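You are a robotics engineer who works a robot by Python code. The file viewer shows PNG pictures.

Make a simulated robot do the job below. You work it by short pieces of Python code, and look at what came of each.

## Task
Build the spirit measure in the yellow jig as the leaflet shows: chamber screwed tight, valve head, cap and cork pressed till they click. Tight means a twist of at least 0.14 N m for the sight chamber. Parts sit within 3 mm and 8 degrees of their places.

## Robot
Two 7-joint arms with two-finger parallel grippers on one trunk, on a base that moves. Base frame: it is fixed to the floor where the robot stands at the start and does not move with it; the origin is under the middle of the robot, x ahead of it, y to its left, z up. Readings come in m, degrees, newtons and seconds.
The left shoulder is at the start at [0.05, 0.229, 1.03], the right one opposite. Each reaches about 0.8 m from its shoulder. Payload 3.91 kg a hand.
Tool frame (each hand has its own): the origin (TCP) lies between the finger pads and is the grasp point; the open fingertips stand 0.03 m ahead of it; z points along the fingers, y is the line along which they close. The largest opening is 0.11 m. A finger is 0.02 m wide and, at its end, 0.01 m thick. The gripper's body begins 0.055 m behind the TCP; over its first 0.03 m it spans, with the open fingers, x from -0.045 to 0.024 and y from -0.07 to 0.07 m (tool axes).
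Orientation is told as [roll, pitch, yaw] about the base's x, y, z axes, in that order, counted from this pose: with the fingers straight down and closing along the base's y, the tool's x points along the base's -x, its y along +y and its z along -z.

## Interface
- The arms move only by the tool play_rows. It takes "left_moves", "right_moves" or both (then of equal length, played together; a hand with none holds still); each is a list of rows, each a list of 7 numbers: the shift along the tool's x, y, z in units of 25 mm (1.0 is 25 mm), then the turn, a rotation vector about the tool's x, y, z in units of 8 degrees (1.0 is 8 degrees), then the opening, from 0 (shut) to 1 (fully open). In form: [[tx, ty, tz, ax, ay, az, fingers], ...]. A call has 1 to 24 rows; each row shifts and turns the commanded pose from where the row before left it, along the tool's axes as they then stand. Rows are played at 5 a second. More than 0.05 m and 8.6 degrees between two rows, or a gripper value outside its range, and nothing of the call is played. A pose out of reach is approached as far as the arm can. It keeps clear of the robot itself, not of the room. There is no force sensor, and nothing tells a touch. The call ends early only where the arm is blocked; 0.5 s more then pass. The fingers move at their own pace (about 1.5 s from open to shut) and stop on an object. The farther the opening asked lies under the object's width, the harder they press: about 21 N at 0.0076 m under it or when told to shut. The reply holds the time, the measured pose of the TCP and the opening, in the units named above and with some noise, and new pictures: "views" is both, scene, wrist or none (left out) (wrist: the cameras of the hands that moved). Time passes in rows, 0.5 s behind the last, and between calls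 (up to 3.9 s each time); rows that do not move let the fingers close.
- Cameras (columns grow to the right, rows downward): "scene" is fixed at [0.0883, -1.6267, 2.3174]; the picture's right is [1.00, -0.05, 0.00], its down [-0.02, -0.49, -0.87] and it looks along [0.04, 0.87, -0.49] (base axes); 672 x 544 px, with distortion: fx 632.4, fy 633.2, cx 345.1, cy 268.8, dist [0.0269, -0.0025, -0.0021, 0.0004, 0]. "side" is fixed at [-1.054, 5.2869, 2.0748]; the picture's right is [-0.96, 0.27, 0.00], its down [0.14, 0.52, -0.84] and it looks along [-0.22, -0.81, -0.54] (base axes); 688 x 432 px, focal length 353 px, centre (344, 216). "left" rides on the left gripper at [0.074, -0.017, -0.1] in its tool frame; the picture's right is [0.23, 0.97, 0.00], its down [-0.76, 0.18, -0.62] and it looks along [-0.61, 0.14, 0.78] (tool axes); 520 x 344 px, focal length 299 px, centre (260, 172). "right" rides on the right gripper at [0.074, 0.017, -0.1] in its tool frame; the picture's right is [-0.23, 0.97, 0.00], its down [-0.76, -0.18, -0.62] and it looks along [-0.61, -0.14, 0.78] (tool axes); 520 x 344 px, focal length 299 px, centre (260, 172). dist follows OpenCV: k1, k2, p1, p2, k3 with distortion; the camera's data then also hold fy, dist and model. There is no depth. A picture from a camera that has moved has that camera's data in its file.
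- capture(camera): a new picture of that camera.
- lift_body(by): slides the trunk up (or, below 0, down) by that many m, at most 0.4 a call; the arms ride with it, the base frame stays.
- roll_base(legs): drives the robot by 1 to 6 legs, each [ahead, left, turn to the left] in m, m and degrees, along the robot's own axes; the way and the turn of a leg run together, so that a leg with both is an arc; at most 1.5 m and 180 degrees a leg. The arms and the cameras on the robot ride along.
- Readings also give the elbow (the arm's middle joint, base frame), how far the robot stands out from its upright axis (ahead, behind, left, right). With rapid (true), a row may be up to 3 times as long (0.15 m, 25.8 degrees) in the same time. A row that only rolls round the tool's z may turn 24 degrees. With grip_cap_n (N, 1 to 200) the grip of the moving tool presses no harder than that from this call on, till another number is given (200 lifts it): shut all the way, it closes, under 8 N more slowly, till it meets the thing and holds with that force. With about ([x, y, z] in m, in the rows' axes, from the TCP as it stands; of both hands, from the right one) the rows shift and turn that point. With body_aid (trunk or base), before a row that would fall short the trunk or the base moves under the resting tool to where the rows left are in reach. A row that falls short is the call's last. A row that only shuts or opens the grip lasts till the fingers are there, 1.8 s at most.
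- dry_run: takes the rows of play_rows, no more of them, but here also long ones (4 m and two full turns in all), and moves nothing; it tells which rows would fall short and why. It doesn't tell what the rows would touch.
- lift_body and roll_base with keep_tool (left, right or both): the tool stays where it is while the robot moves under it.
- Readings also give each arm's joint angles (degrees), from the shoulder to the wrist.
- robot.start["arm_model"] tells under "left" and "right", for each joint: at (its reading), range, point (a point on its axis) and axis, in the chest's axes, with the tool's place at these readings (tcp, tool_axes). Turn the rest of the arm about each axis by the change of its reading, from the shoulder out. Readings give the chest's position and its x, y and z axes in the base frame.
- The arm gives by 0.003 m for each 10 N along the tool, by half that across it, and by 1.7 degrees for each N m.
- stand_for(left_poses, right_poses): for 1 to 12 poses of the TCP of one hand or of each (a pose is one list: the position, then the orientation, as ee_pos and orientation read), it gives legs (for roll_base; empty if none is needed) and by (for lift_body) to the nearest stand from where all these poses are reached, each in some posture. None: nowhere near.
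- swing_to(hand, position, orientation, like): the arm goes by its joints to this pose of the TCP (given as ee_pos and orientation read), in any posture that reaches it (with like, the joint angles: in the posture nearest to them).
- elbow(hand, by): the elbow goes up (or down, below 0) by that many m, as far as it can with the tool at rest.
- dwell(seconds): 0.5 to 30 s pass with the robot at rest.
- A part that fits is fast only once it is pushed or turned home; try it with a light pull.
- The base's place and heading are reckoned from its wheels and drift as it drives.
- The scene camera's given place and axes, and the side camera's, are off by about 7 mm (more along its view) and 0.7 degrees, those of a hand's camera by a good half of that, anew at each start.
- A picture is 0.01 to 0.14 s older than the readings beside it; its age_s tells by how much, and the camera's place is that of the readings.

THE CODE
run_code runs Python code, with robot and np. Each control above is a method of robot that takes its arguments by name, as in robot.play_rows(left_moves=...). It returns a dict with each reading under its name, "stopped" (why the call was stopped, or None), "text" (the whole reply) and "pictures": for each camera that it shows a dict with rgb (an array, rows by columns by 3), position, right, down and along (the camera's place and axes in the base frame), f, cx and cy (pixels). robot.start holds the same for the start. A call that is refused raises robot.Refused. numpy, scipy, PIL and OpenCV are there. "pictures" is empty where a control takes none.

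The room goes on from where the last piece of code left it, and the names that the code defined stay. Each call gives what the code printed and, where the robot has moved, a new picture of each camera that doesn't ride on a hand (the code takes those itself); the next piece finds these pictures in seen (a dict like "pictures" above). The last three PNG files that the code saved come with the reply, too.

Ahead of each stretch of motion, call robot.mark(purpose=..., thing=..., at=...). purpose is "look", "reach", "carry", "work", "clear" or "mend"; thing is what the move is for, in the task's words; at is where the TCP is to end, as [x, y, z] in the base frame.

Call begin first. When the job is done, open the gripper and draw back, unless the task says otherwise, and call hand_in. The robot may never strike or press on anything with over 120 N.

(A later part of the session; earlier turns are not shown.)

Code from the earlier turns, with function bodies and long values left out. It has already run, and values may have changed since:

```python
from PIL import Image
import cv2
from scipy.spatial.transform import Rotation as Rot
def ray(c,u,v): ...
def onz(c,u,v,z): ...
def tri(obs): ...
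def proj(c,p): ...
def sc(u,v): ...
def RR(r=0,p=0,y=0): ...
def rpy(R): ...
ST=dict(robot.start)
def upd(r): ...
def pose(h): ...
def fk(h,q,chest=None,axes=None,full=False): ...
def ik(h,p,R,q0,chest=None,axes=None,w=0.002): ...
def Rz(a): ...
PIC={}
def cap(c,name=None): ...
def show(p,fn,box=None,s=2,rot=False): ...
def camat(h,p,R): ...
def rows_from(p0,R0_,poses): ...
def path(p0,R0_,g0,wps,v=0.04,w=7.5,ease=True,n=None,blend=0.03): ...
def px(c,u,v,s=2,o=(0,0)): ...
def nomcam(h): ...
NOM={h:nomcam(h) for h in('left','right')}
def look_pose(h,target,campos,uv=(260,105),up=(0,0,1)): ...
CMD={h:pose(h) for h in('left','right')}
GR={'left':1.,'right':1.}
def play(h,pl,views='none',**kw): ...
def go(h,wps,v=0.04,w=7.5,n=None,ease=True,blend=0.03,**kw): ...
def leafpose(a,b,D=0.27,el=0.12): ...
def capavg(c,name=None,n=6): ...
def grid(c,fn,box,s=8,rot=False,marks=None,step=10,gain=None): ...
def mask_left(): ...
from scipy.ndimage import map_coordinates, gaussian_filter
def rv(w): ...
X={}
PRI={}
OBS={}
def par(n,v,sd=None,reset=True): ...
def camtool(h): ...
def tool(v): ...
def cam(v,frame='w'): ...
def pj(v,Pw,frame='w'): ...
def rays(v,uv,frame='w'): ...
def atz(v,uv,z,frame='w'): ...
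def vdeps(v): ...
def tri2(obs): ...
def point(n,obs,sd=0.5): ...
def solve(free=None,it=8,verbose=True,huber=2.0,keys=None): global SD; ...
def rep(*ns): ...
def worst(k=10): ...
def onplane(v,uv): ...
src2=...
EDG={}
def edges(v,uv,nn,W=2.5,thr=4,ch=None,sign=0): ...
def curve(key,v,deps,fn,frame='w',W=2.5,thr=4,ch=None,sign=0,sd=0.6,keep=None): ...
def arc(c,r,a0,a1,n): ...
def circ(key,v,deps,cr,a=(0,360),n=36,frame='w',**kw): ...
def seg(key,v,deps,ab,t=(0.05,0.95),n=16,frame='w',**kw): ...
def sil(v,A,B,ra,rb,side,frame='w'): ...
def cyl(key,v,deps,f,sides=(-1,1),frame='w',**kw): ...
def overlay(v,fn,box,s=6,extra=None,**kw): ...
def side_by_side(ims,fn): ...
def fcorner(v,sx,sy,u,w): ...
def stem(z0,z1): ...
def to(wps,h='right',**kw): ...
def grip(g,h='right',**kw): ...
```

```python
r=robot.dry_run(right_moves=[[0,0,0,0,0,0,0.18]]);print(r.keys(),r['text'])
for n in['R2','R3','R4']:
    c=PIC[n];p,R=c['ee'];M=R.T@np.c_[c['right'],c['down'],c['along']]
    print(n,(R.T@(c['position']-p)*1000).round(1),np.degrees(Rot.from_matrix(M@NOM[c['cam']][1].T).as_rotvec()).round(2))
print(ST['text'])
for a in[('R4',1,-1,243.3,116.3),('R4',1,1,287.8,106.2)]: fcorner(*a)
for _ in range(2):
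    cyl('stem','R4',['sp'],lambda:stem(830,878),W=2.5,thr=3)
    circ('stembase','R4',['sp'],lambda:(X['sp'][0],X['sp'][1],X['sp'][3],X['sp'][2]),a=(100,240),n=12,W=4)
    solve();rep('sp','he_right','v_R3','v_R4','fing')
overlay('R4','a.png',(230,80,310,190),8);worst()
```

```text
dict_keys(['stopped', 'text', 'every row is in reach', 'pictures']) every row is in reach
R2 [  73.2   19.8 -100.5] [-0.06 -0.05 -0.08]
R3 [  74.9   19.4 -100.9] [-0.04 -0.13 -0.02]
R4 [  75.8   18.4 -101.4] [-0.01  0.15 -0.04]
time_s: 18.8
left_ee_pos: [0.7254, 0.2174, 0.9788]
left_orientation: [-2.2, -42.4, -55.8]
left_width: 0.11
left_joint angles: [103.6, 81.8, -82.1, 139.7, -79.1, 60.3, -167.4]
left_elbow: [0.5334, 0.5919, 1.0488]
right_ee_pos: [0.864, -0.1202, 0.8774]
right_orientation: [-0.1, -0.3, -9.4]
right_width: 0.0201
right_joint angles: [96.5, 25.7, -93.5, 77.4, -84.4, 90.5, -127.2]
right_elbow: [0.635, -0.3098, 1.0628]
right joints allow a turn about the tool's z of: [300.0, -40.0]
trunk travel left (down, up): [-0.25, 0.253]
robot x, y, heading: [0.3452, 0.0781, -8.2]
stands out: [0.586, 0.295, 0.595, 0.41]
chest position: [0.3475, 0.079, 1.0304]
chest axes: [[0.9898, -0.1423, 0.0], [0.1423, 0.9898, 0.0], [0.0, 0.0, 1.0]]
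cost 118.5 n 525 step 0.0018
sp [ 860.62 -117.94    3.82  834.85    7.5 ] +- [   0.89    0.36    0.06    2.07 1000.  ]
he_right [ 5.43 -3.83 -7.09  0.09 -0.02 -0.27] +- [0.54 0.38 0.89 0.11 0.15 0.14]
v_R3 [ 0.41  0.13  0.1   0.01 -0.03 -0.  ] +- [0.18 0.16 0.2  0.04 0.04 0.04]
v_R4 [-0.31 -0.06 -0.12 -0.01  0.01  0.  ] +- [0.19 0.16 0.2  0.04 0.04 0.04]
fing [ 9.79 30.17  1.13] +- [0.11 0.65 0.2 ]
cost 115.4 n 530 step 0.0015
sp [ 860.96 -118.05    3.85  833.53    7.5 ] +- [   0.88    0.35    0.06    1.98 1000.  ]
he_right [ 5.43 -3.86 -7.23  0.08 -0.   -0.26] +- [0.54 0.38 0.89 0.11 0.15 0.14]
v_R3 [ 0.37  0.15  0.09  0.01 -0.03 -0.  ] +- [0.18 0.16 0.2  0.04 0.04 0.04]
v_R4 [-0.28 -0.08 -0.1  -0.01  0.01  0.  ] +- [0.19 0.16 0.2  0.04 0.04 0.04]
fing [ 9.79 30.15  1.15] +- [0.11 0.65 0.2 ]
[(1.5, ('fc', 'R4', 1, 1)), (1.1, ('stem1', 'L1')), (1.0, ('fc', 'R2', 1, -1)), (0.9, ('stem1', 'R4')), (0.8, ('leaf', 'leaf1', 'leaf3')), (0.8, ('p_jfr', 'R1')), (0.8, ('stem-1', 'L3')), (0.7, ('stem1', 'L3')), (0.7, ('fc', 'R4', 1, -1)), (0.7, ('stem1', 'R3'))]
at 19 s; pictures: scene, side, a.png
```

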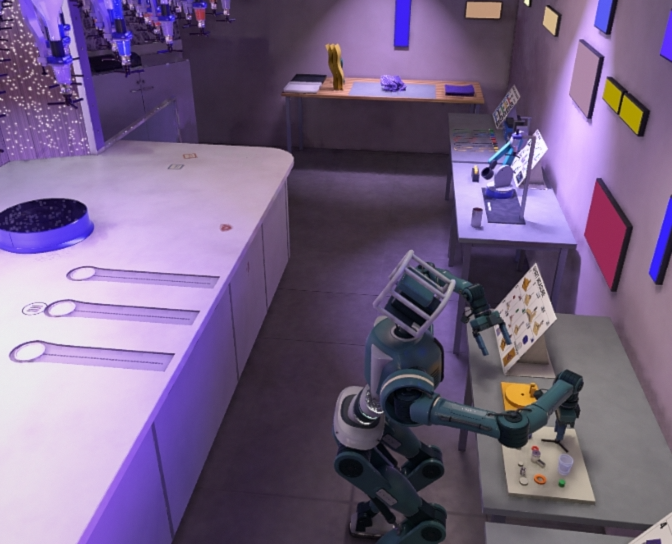

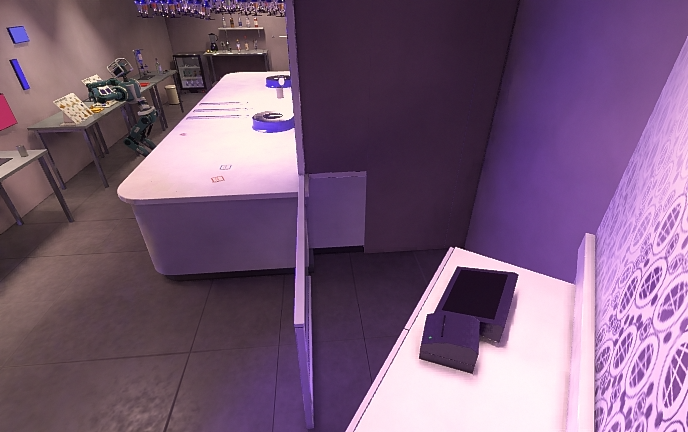

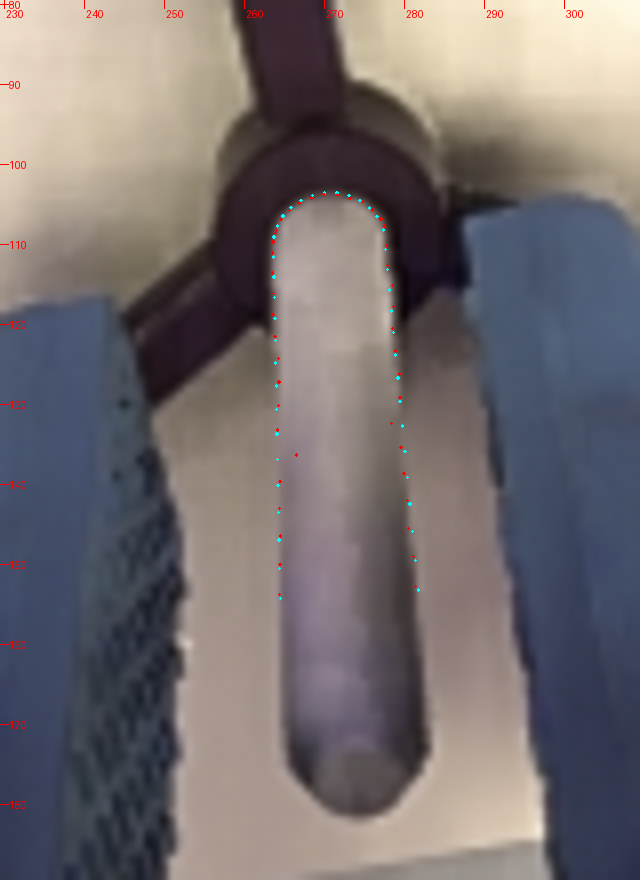

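```python
for n in['L2','L3','L4']: print(PIC[n]['position'],PIC[n]['along'],PIC[n]['ee'][0])
# tray: far-left corner x,y, top z, heading, depth, width
par('tray',[942.5,-62,815,-9,250,300])
def trayc(i,dz=0):
    x,y,z,a,d,w=X['tray'];ex=np.array([np.cos(np.radians(a)),np.sin(np.radians(a)),0]);ey=np.array([-ex[1],ex[0],0]);o=np.array([x,y,z+dz])
    return [o,o-w*ey,o-w*ey-d*ex,o-d*ex][i]
def tpoint(key,v,deps,fn,u,w,sd=0.5,frame='w'):
    dd=(vdeps(v) if frame=='w' else ['he_'+PIC[v]['cam']])+list(deps)
    OBS[(key,v)]=(dd,lambda:(pj(v,fn(),frame)[0]-[u,w])/sd)
for k in[k for k in OBS if k[0] in('p_tfl','p_tfr')]: OBS.pop(k)
for i,v,u,w in[(0,'R3',359.5,126.5),(0,'L2',262.5,108.3),(1,'R2',194.8,198.3),(1,'R1b',240.7,166.1),(2,'R1b',450-1281/5-.5,175-812/5-.5),(3,'L2',460-1018/3-.5,260-745/3-.5)]:
    tpoint('tc%d'%i,v,['tray'],lambda i=i:trayc(i),u,w,0.7)
solve();rep('tray','sp')
for _ in range(2):
    for v,i,j,t in[('R3',0,3,(0.02,0.4)),('R3',0,1,(0.21,0.38)),('R3',0,1,(0.02,0.06)),('R2',0,1,(0.35,0.97)),('R2',1,2,(0.03,0.2)),('R2',0,3,(0.5,0.85)),('R1b',0,1,(0.25,0.97)),('R1b',1,2,(0.03,0.97)),('R1b',0,3,(0.35,0.9)),('L2',0,3,(0.03,0.95)),('L2',0,1,(0.03,0.55)),('L1',0,3,(0.4,0.7)),('L1',0,1,(0.27,0.45))]:
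        if v=='R3' and t[0]==0.21: t=(0.27,0.5)
        if v=='R3' and t==(0.02,0.06): continue
        seg('te%d%d'%(i,j),v,['tray'],lambda i=i,j=j:(trayc(i),trayc(j)),t=t,n=20,W=2.5,thr=8)
    solve();rep('tray','sp','he_right','he_left','armoff','v_R3','v_R4')
worst()
overlay('R3','a.png',(100,0,420,220),4);overlay('L2','b.png',(100,0,300,150),6);overlay('R2','c.png',(100,0,520,220),3)
```

```text
[0.6457 0.3103 1.0026] [ 0.6426 -0.7466 -0.1727] [0.7254 0.2175 0.9787]
[0.6457 0.3102 1.0026] [ 0.6425 -0.7467 -0.1725] [0.7254 0.2174 0.9788]
[0.6457 0.3103 1.0026] [ 0.6426 -0.7466 -0.1725] [0.7254 0.2174 0.9788]
cost 116.3 n 534 step 0.0015
tray [942.14 -62.17 817.4   -9.29 247.86 297.84] +- [1.02 0.64 1.21 0.17 1.01 1.12]
sp [ 860.9  -118.03    3.84  833.62    7.5 ] +- [   0.86    0.35    0.06    1.95 1000.  ]
cost 135.3 n 751 step 0.0015
tray [942.03 -61.59 816.61  -9.18 248.23 298.14] +- [0.63 0.32 0.84 0.11 0.71 0.62]
sp [ 860.85 -118.06    3.84  833.76    7.5 ] +- [   0.73    0.3     0.06    1.68 1000.  ]
he_right [ 5.01 -4.18 -7.46  0.03  0.17 -0.39] +- [0.43 0.25 0.82 0.07 0.09 0.09]
he_left [-3.93 -1.93  2.19 -0.03 -0.09  0.09] +- [0.38 0.29 0.73 0.07 0.08 0.07]
armoff [-2.21 -1.54 -0.25] +- [0.59 0.68 0.76]
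v_R3 [ 0.48  0.08  0.16 -0.   -0.04  0.01] +- [0.17 0.15 0.19 0.04 0.04 0.04]
v_R4 [-0.27 -0.09 -0.1  -0.01  0.01  0.  ] +- [0.19 0.16 0.2  0.04 0.04 0.04]
cost 133.9 n 750 step 0.0016
tray [942.07 -61.61 816.66  -9.18 248.22 298.12] +- [0.63 0.32 0.84 0.11 0.71 0.62]
sp [ 860.88 -118.06    3.84  833.71    7.5 ] +- [   0.73    0.3     0.06    1.68 1000.  ]
he_right [ 5.03 -4.2  -7.42  0.02  0.16 -0.39] +- [0.43 0.25 0.82 0.07 0.09 0.09]
he_left [-3.93 -1.93  2.21 -0.03 -0.09  0.09] +- [0.38 0.29 0.73 0.07 0.08 0.07]
armoff [-2.18 -1.56 -0.22] +- [0.59 0.68 0.76]
v_R3 [ 0.47  0.08  0.16 -0.   -0.04  0.01] +- [0.17 0.15 0.19 0.04 0.04 0.04]
v_R4 [-0.27 -0.09 -0.1  -0.01  0.01  0.  ] +- [0.19 0.16 0.2  0.04 0.04 0.04]
[(1.5, ('fc', 'R4', 1, 1)), (1.2, ('stem1', 'L1')), (1.1, ('fc', 'R2', 1, -1)), (1.0, ('p_tip', 'L1')), (1.0, ('p_jfr', 'R1')), (0.9, ('fc', 'R4', 1, -1)), (0.9, ('stem1', 'R4')), (0.9, ('fc', 'L2', 1, -1)), (0.8, ('tc0', 'L2')), (0.8, ('stem-1', 'L3'))]
at 19 s; pictures: a.png, b.png, c.png
```

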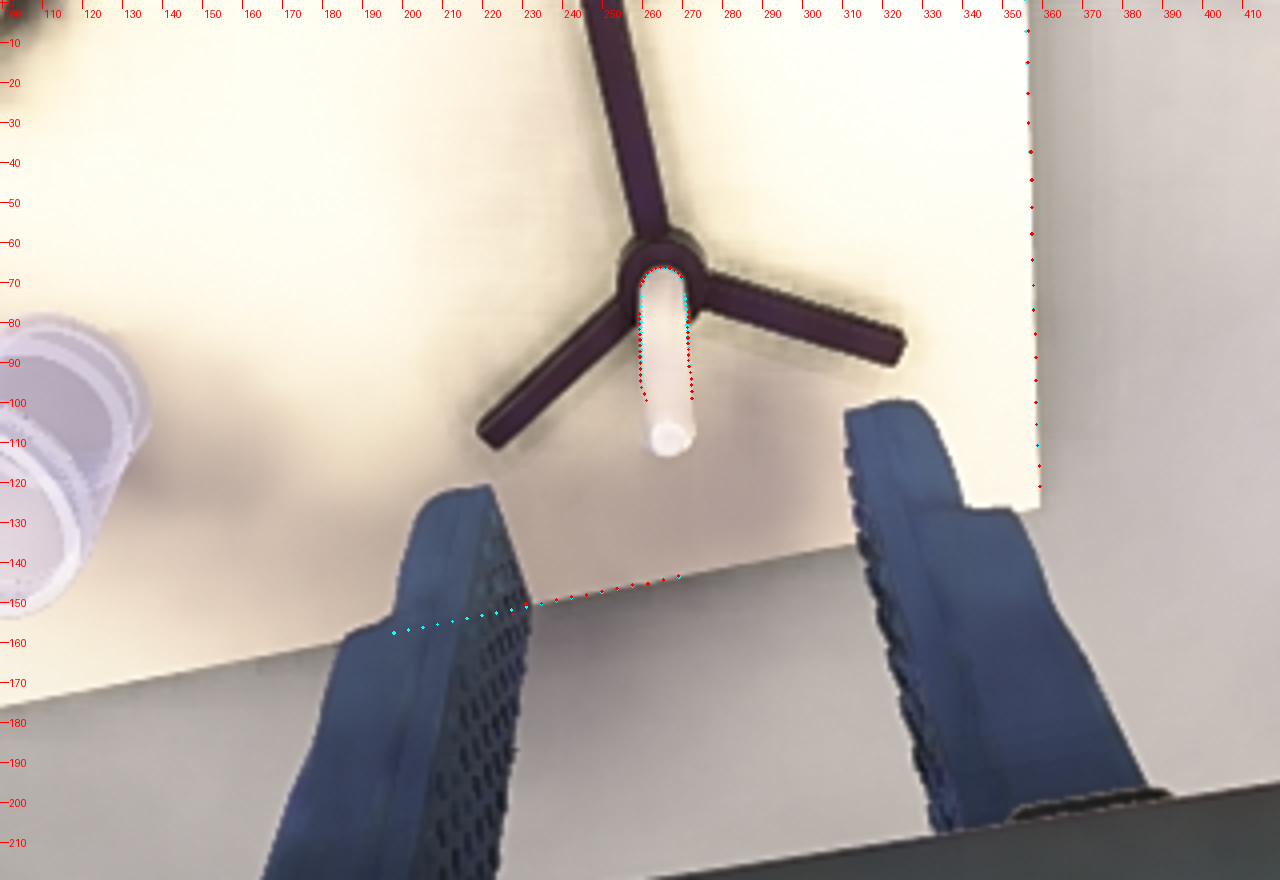

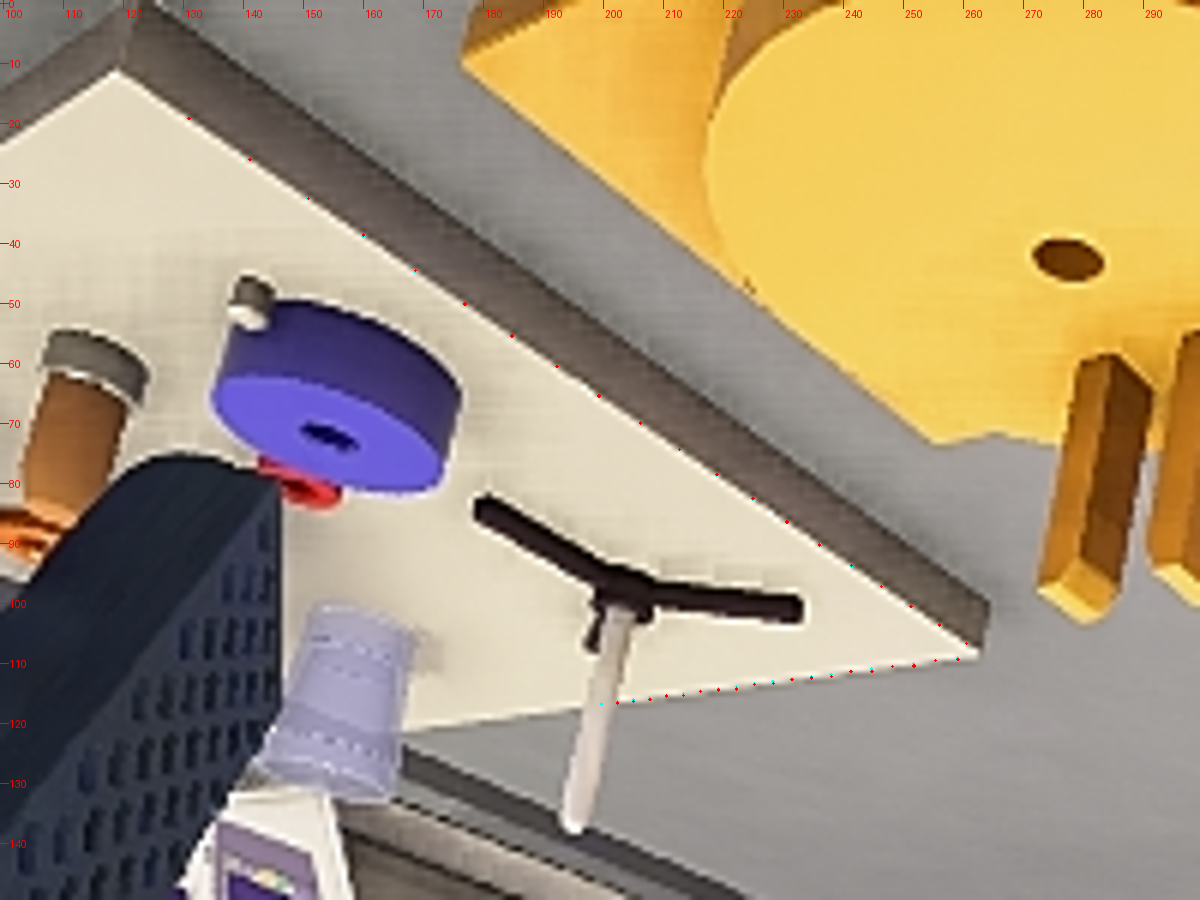

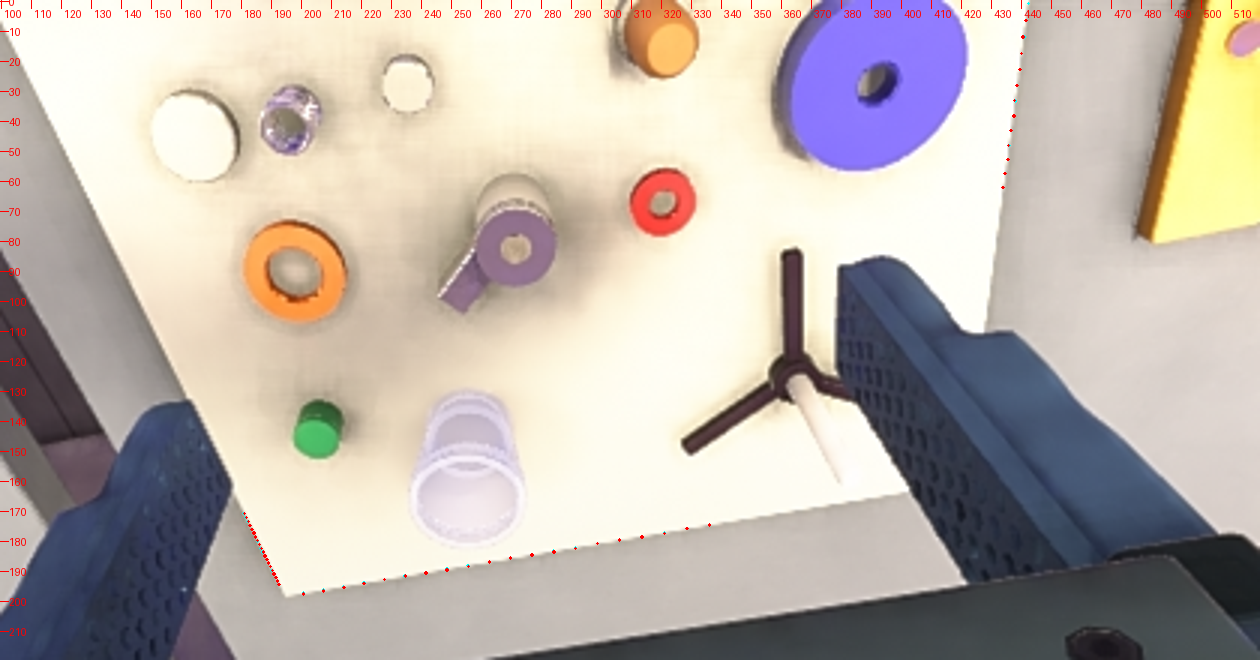

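```python
g1=cv2.cvtColor(PIC['R1']['rgb'],cv2.COLOR_RGB2GRAY);g2=cv2.cvtColor(PIC['R1b']['rgb'],cv2.COLOR_RGB2GRAY)
pts=np.float32([[347,64],[314,74],[256,80],[257,122],[400,37],[354,28],[486,27],[30,245]])
p2,st,_=cv2.calcOpticalFlowPyrLK(g1,g2,pts,None,winSize=(25,25),maxLevel=1)
print('seen',(p2-pts).round(2).tolist())
for mode in('ee','cam'):
    c1,c2=[(camat('right',*PIC[n]['ee']) if mode=='ee' else PIC[n]) for n in('R1','R1b')]
    print(mode,[(proj(c2,onz(c1,u,v,0.82))-[u,v]).round(2).tolist() for u,v in pts])
import copy
X0=copy.deepcopy(X)
for n,c in PIC.items():
    if c.get('ee') is None: continue
    c['ee_read']=c['ee'];t,M=NOM[c['cam']];t=t+(np.array([0,0.0025,0]) if c['cam']=='right' else 0)
    Mw=np.c_[c['right'],c['down'],c['along']];U,_,V=np.linalg.svd(Mw@M.T);R=U@V
    c['ee_cam']=(c['position']-R@t,R)
def usemode(a):
    for n,c in PIC.items():
        if c.get('ee') is None: continue
        (p0,R0_),(p1,R1_)=c['ee_read'],c['ee_cam']
        c['ee']=(p0*(1-a)+p1*a,rv(a*Rot.from_matrix(R1_@R0_.T).as_rotvec())@R0_)
for a in(0,0.5,1):
    usemode(a);solve();print(a,'view prior cost',sum((((X[n]-PRI[n][0])/PRI[n][1])**2).sum() for n in X if n.startswith('v_')));rep('sp','he_right','armoff','tray')
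```

```text
seen [[-0.2800000011920929, -0.47999998927116394], [-0.05999999865889549, -0.47999998927116394], [-0.03999999910593033, -0.4300000071525574], [-0.07000000029802322, -0.4300000071525574], [-0.27000001072883606, -0.49000000953674316], [-0.10000000149011612, -0.44999998807907104], [-0.20000000298023224, -0.25999999046325684], [-0.019999999552965164, -0.5799999833106995]]
ee [[0.15, -0.98], [0.1, -0.95], [0.02, -0.92], [0.02, -0.82], [0.24, -1.07], [0.18, -1.09], [0.37, -1.11], [-0.07, -0.61]]
cam [[1.53, 1.26], [1.48, 1.21], [1.44, 1.15], [1.29, 1.03], [1.66, 1.36], [1.67, 1.35], [1.79, 1.44], [1.05, 0.38]]
cost 133.9 n 750 step 0.0016
0 view prior cost 46.10666986883935
sp [ 860.88 -118.06    3.84  833.71    7.5 ] +- [   0.73    0.3     0.06    1.68 1000.  ]
he_right [ 5.03 -4.2  -7.42  0.02  0.16 -0.39] +- [0.43 0.25 0.82 0.07 0.09 0.09]
armoff [-2.18 -1.56 -0.22] +- [0.59 0.68 0.76]
tray [942.07 -61.61 816.66  -9.18 248.22 298.12] +- [0.63 0.32 0.84 0.11 0.71 0.62]
cost 132.6 n 750 step 0.0013
0.5 view prior cost 37.40966842281232
sp [ 861.66 -118.74    3.91  830.6     7.5 ] +- [   0.73    0.3     0.06    1.69 1000.  ]
he_right [ 4.95 -3.76 -7.07  0.14  0.15 -0.29] +- [0.43 0.25 0.82 0.07 0.09 0.09]
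armoff [-1.48 -1.04  0.21] +- [0.59 0.68 0.76]
tray [942.5  -61.93 816.12  -9.21 248.44 298.48] +- [0.63 0.32 0.84 0.11 0.71 0.62]
cost 148.0 n 750 step 0.0087
1 view prior cost 59.302441307021326
sp [ 862.43 -119.42    3.98  827.52    7.5 ] +- [   0.74    0.31    0.06    1.7  1000.  ]
he_right [ 4.88 -3.36 -6.7   0.26  0.14 -0.2 ] +- [0.43 0.25 0.82 0.07 0.09 0.09]
armoff [-0.8  -0.53  0.63] +- [0.59 0.68 0.76]
tray [942.91 -62.24 815.6   -9.23 248.62 298.81] +- [0.63 0.33 0.84 0.11 0.73 0.62]
at 19 s; pictures: none, as the robot has not moved
```

```python
r=upd(robot.dwell(seconds=0.5));print(r['time_s'],r['right_ee_pos'],r['right_orientation'],r['right_joint angles'],r['chest position'])
c=capavg('right','R4b');print(c['position'],PIC['R4']['position'],c['along'],PIC['R4']['along'])
g1=cv2.cvtColor(PIC['R4']['rgb'],cv2.COLOR_RGB2GRAY);g2=cv2.cvtColor(PIC['R4b']['rgb'],cv2.COLOR_RGB2GRAY)
pts=np.float32([[270,100],[343,125],[272,175],[300,106]])
p2,st,_=cv2.calcOpticalFlowPyrLK(g1,g2,pts,None,winSize=(17,17),maxLevel=1)
print('seen',(p2-pts).round(2).tolist())
p,R=fk('right',r['right_joint angles']);print(p,rpy(R))
```

```text
19.3 [0.864, -0.1203, 0.8774] [-0.1, -0.3, -9.4] [96.5, 25.7, -93.5, 77.4, -84.4, 90.5, -127.2] [0.3476, 0.079, 1.0304]
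[ 0.7917 -0.0895  0.9784] [ 0.7917 -0.0894  0.9784] [ 0.5776 -0.2404 -0.7802] [ 0.5776 -0.2405 -0.7802]
seen [[0.009999999776482582, -0.14000000059604645], [0.05999999865889549, -0.1899999976158142], [0.11999999731779099, -0.33000001311302185], [-0.9300000071525574, 0.2199999988079071]]
[ 0.8638 -0.1197  0.8771] [-0.0531 -0.2808 -9.4284]
at 19 s; pictures: scene, side
```

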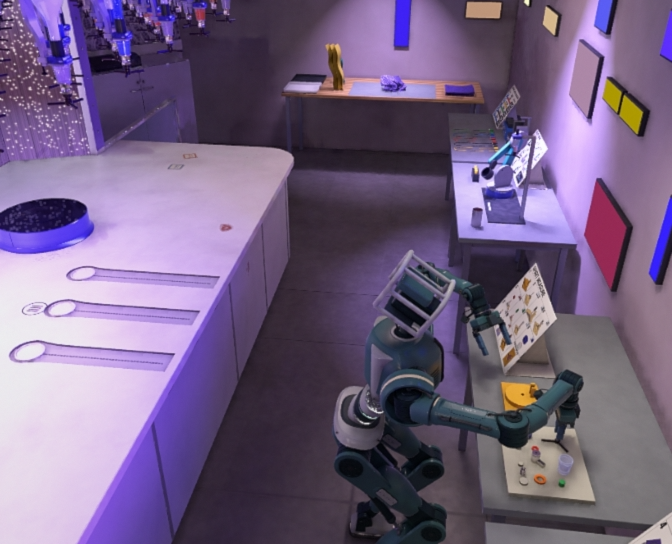

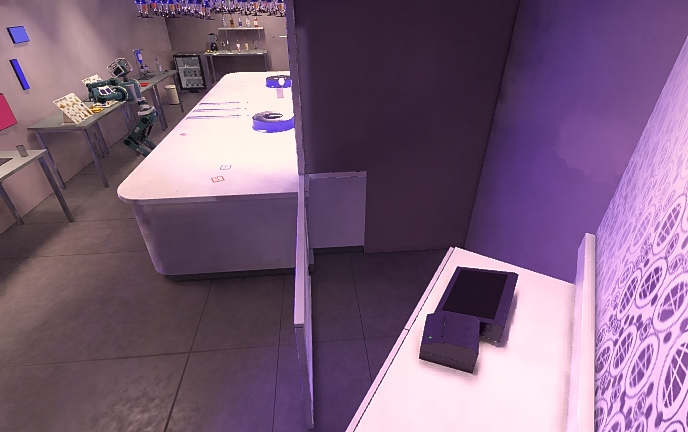

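```python
def fuse(c):
    c['ee_read']=c['ee'];t,M=NOM[c['cam']];t=t+(np.array([0,0.0025,0]) if c['cam']=='right' else 0)
    Mw=np.c_[c['right'],c['down'],c['along']];U,_,V=np.linalg.svd(Mw@M.T);R=U@V
    c['ee_cam']=(c['position']-R@t,R)
    (p0,R0_),(p1,R1_)=c['ee_read'],c['ee_cam']
    c['ee']=((p0+p1)/2,rv(.5*Rot.from_matrix(R1_@R0_.T).as_rotvec())@R0_)
fuse(PIC['R4b']);usemode(0.5)
VS=[.4,.4,.4,.08,.08,.08]
for n in X:
    if n.startswith('v_'): PRI[n]=(np.zeros(6),np.array(VS))
def vdeps(v):
    if 'v_'+v not in X: par('v_'+v,[0]*6,VS)
    return ['he_'+PIC[v]['cam'],'v_'+v]+(['armoff'] if PIC[v]['cam']=='left' else [])
def snap(c,name,n=6):
    p=capavg(c,name,n);fuse(p);p['cmd']=CMD[c];p['q']=ST[c+'_joint angles'];p['chest']=ST['chest position'];return p
PRI['armoff']=(np.zeros(3),np.ones(3)*0.3)
# use the settled picture for R4, and one pose for the resting left camera
PIC['R4']['rgb']=PIC['R4b']['rgb'];PIC['R4']['w']=ST['right_width'];print(ST['right_width'])
OBS.pop(('fc','R4',1,1));OBS.pop(('fc','R4',1,-1))
for k in[k for k in OBS if k[-1]=='L3']: OBS.pop(k)
for _ in range(2):
    cyl('stem','L2',['sp'],lambda:stem(840,878),W=2,thr=3)
    cyl('stem','R4',['sp'],lambda:stem(835,878),W=2.5,thr=3)
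    circ('stembase','R4',['sp'],lambda:(X['sp'][0],X['sp'][1],X['sp'][3],X['sp'][2]),a=(100,240),n=12,W=3)
    for v in('R3','R4','R2'): circ('hubtop',v,['sp'],lambda:(X['sp'][0],X['sp'][1],X['sp'][3],X['sp'][4]),a=(195,250) if v!='R2' else (-45,25),n=8,W=2)
    OBS.pop(('hubtop','R2'),None)
    solve();rep('sp','he_right','he_left','armoff','tray','v_R3','v_R4','fing')
tpoint('base','L2',['sp'],lambda:[X['sp'][0],X['sp'][1],X['sp'][3]],202.8,101.5,0.7)
solve();rep('sp','he_right','he_left','armoff','tray','v_R3','v_R4','fing');worst()
p,R=tool('R4');print(p,rpy(R),'stem in tool',R.T@(np.r_[X['sp'][:2],860]-p))
side_by_side([overlay('R4',None,(230,80,310,190),8),overlay('L2',None,(185,85,220,145),14,extra=pj('L2',[X['sp'][0],X['sp'][1],X['sp'][3]]))],'a.png')
```

```text
0.0201
cost 102.4 n 760 step 0.0008
sp [ 863.2  -119.17    3.98  827.26    8.75] +- [0.77 0.4  0.06 1.82 0.15]
he_right [ 4.67 -3.66 -6.89  0.13  0.17 -0.19] +- [0.52 0.32 0.91 0.09 0.12 0.11]
he_left [-4.48 -1.35  2.38  0.09  0.07  0.23] +- [0.45 0.35 0.8  0.09 0.09 0.09]
armoff [-0.09 -0.08 -0.02] +- [0.29 0.29 0.29]
tray [943.83 -62.   814.99  -9.37 248.78 299.19] +- [0.7  0.43 0.83 0.12 0.73 0.67]
v_R3 [ 0.61 -0.1   0.36 -0.01 -0.08  0.04] +- [0.3  0.27 0.37 0.07 0.08 0.08]
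v_R4 [-0.19  0.18 -0.08 -0.01  0.01  0.  ] +- [0.34 0.29 0.39 0.08 0.08 0.08]
fing [ 9.7  30.06  0.86] +- [0.12 0.65 0.25]
cost 107.4 n 760 step 0.0008
sp [ 863.17 -119.16    3.97  827.27    8.79] +- [0.77 0.4  0.06 1.82 0.16]
he_right [ 4.66 -3.66 -6.88  0.13  0.17 -0.19] +- [0.52 0.32 0.91 0.09 0.12 0.11]
he_left [-4.48 -1.35  2.38  0.08  0.07  0.23] +- [0.45 0.35 0.8  0.09 0.09 0.09]
armoff [-0.1  -0.08 -0.02] +- [0.29 0.29 0.29]
tray [943.83 -62.   814.98  -9.37 248.77 299.18] +- [0.7  0.43 0.83 0.12 0.73 0.67]
v_R3 [ 0.61 -0.1   0.35 -0.01 -0.08  0.04] +- [0.3  0.27 0.37 0.07 0.08 0.08]
v_R4 [-0.2   0.17 -0.08 -0.01  0.01  0.  ] +- [0.34 0.29 0.39 0.08 0.08 0.08]
fing [ 9.7  30.06  0.86] +- [0.12 0.65 0.25]
cost 107.7 n 762 step 0.0007
sp [ 863.57 -119.31    3.99  826.15    8.84] +- [0.65 0.36 0.05 1.39 0.15]
he_right [ 4.77 -3.67 -6.99  0.12  0.16 -0.18] +- [0.5  0.32 0.9  0.09 0.12 0.11]
he_left [-4.45 -1.44  2.33  0.06  0.07  0.21] +- [0.45 0.34 0.8  0.09 0.09 0.08]
armoff [-0.07 -0.08 -0.02] +- [0.29 0.29 0.29]
tray [944.02 -61.97 814.97  -9.39 248.84 299.31] +- [0.67 0.43 0.83 0.12 0.73 0.66]
v_R3 [ 0.63 -0.12  0.43 -0.01 -0.08  0.04] +- [0.3  0.27 0.36 0.07 0.08 0.08]
v_R4 [-0.28  0.19 -0.13 -0.01  0.01  0.  ] +- [0.33 0.29 0.38 0.08 0.08 0.08]
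fing [ 9.71 30.06  0.89] +- [0.12 0.65 0.25]
[(1.0, ('stem1', 'L1')), (1.0, ('hubtop', 'R3')), (0.9, ('p_jfr', 'R1')), (0.8, ('fc', 'R3', 1, 1)), (0.8, ('p_sl', 'L1')), (0.8, ('hubtop', 'R4')), (0.8, ('tc0', 'L2')), (0.7, ('te01', 'R3')), (0.7, ('fc', 'R2', 1, -1)), (0.7, ('stem1', 'R3'))]
[ 862.6068 -120.3514  877.8851] [-0.1066 -0.2147 -9.3809] stem in tool [-0.7154  1.2169 17.8857]
at 19 s; pictures: a.png
```

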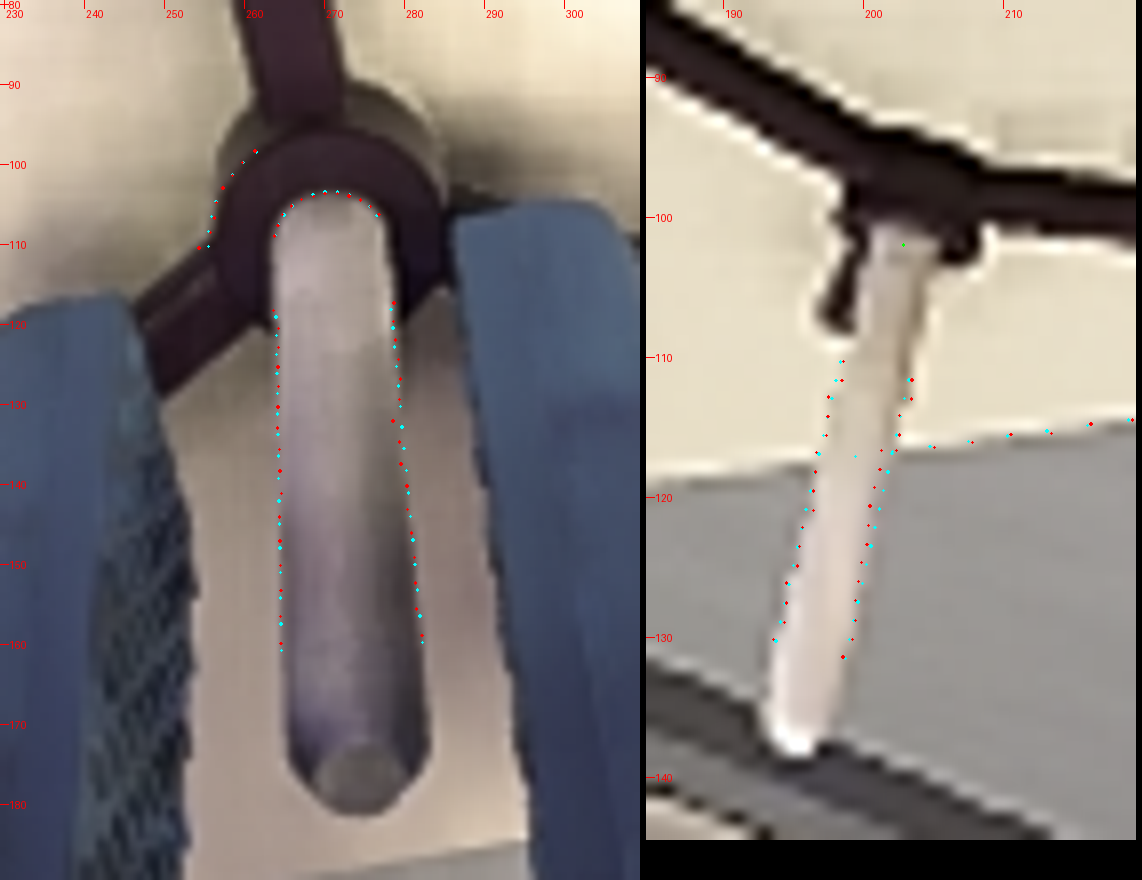

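```python
for v in('R3','R4'): OBS.pop(('hubtop',v))
CMD['right']=(np.array([863.1,-120.3,877.8])/1000,RR(-0.05,-0.3,-9.45))
def mv(wps,h='right',**kw): return go(h,[(np.array(p,float)/1000,R,g) for p,R,g in wps],**kw)
def cm(h='right'): return CMD[h][0]*1000
R9=RR(0,0,-9.45)
p=np.array([863.7,-119.25,877.8])
play('right',[(p/1000,R9,0.1),(p/1000,R9,0.0),(p/1000,R9,0.0)])
snap('right','R5')
side_by_side([grid(PIC['R4'],None,(220,70,320,200),6),grid(PIC['R5'],None,(220,70,320,200),6)],'a.png')
```

```text
right t 20.2 pos [ 0.8633 -0.118   0.8779] rpy [-0.1, -0.3, -9.4] w 0.0068 err mm [-0.4  1.3  0.1] q [96.5, 25.4, -93.5, 77.0, -84.3, 90.6, -127.3]
at 20 s; pictures: scene, side, a.png
```

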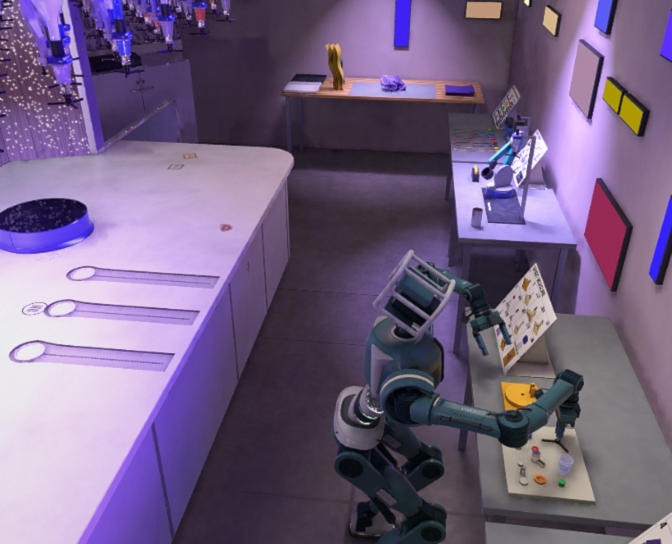

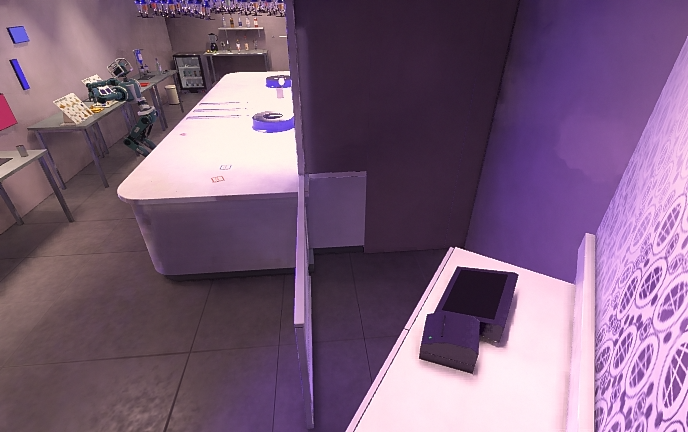

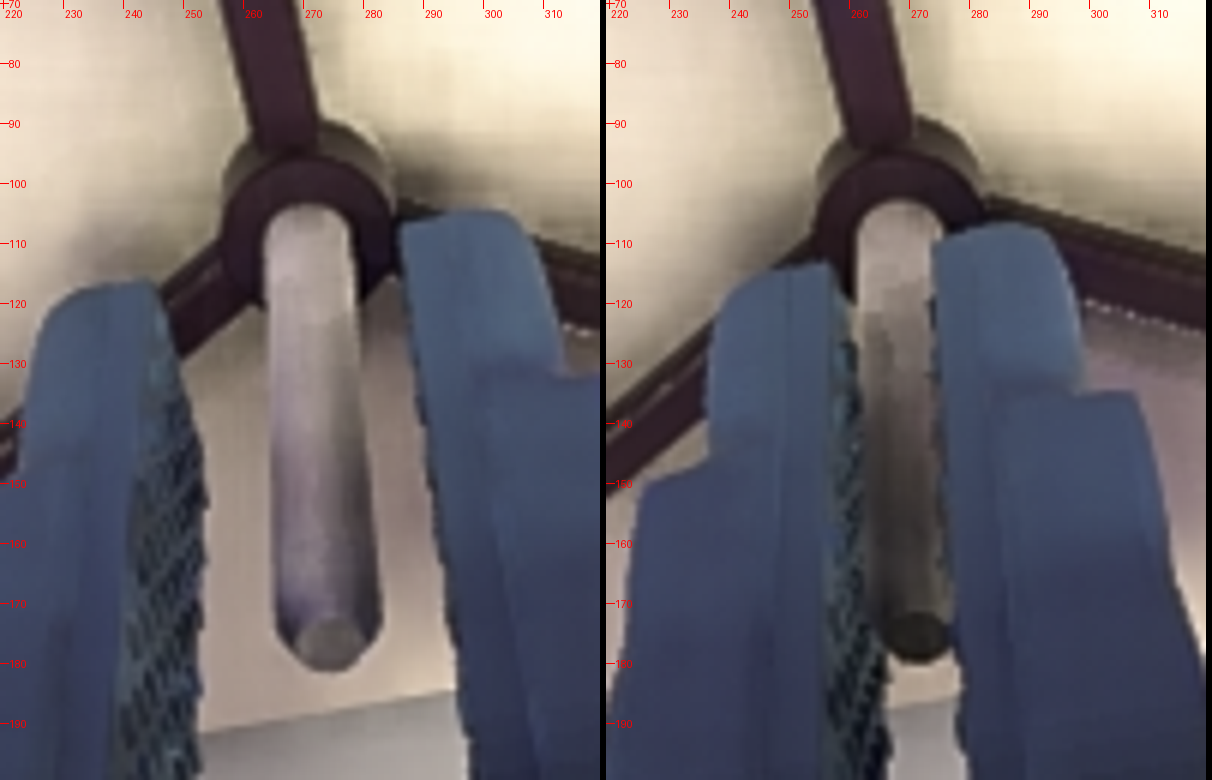

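```python
rep('p_hole')
H0=X['p_hole'].copy()
robot.mark(purpose='carry',thing='the three-legged plunger with its stem',at=[H0[0]/1000,H0[1]/1000,0.893])
mv([([863.7,-119.25,905],R9,0),([860,-105,955],R9,0),([H0[0],H0[1]-10,955],R9,0),([H0[0],H0[1],935],R9,0),([H0[0],H0[1],918],R9,0)],v=0.035,blend=0.02)
snap('right','R6');snap('left','L6')
grid(PIC['R6'],'a.png',(130,0,400,220),5);grid(PIC['L6'],'b.png',(210,0,350,130),8,rot=True)
```

```text
p_hole [814.06 101.5  829.45] +- [0.63 0.61 0.81]
right t 22.8 pos [0.8152 0.1027 0.9174] rpy [0.3, -0.2, -9.4] w 0.0068 err mm [ 1.1  1.2 -0.6] q [101.6, -3.6, -91.0, 68.8, -78.6, 92.3, -106.2]
at 23 s; pictures: scene, side, a.png, b.png
```

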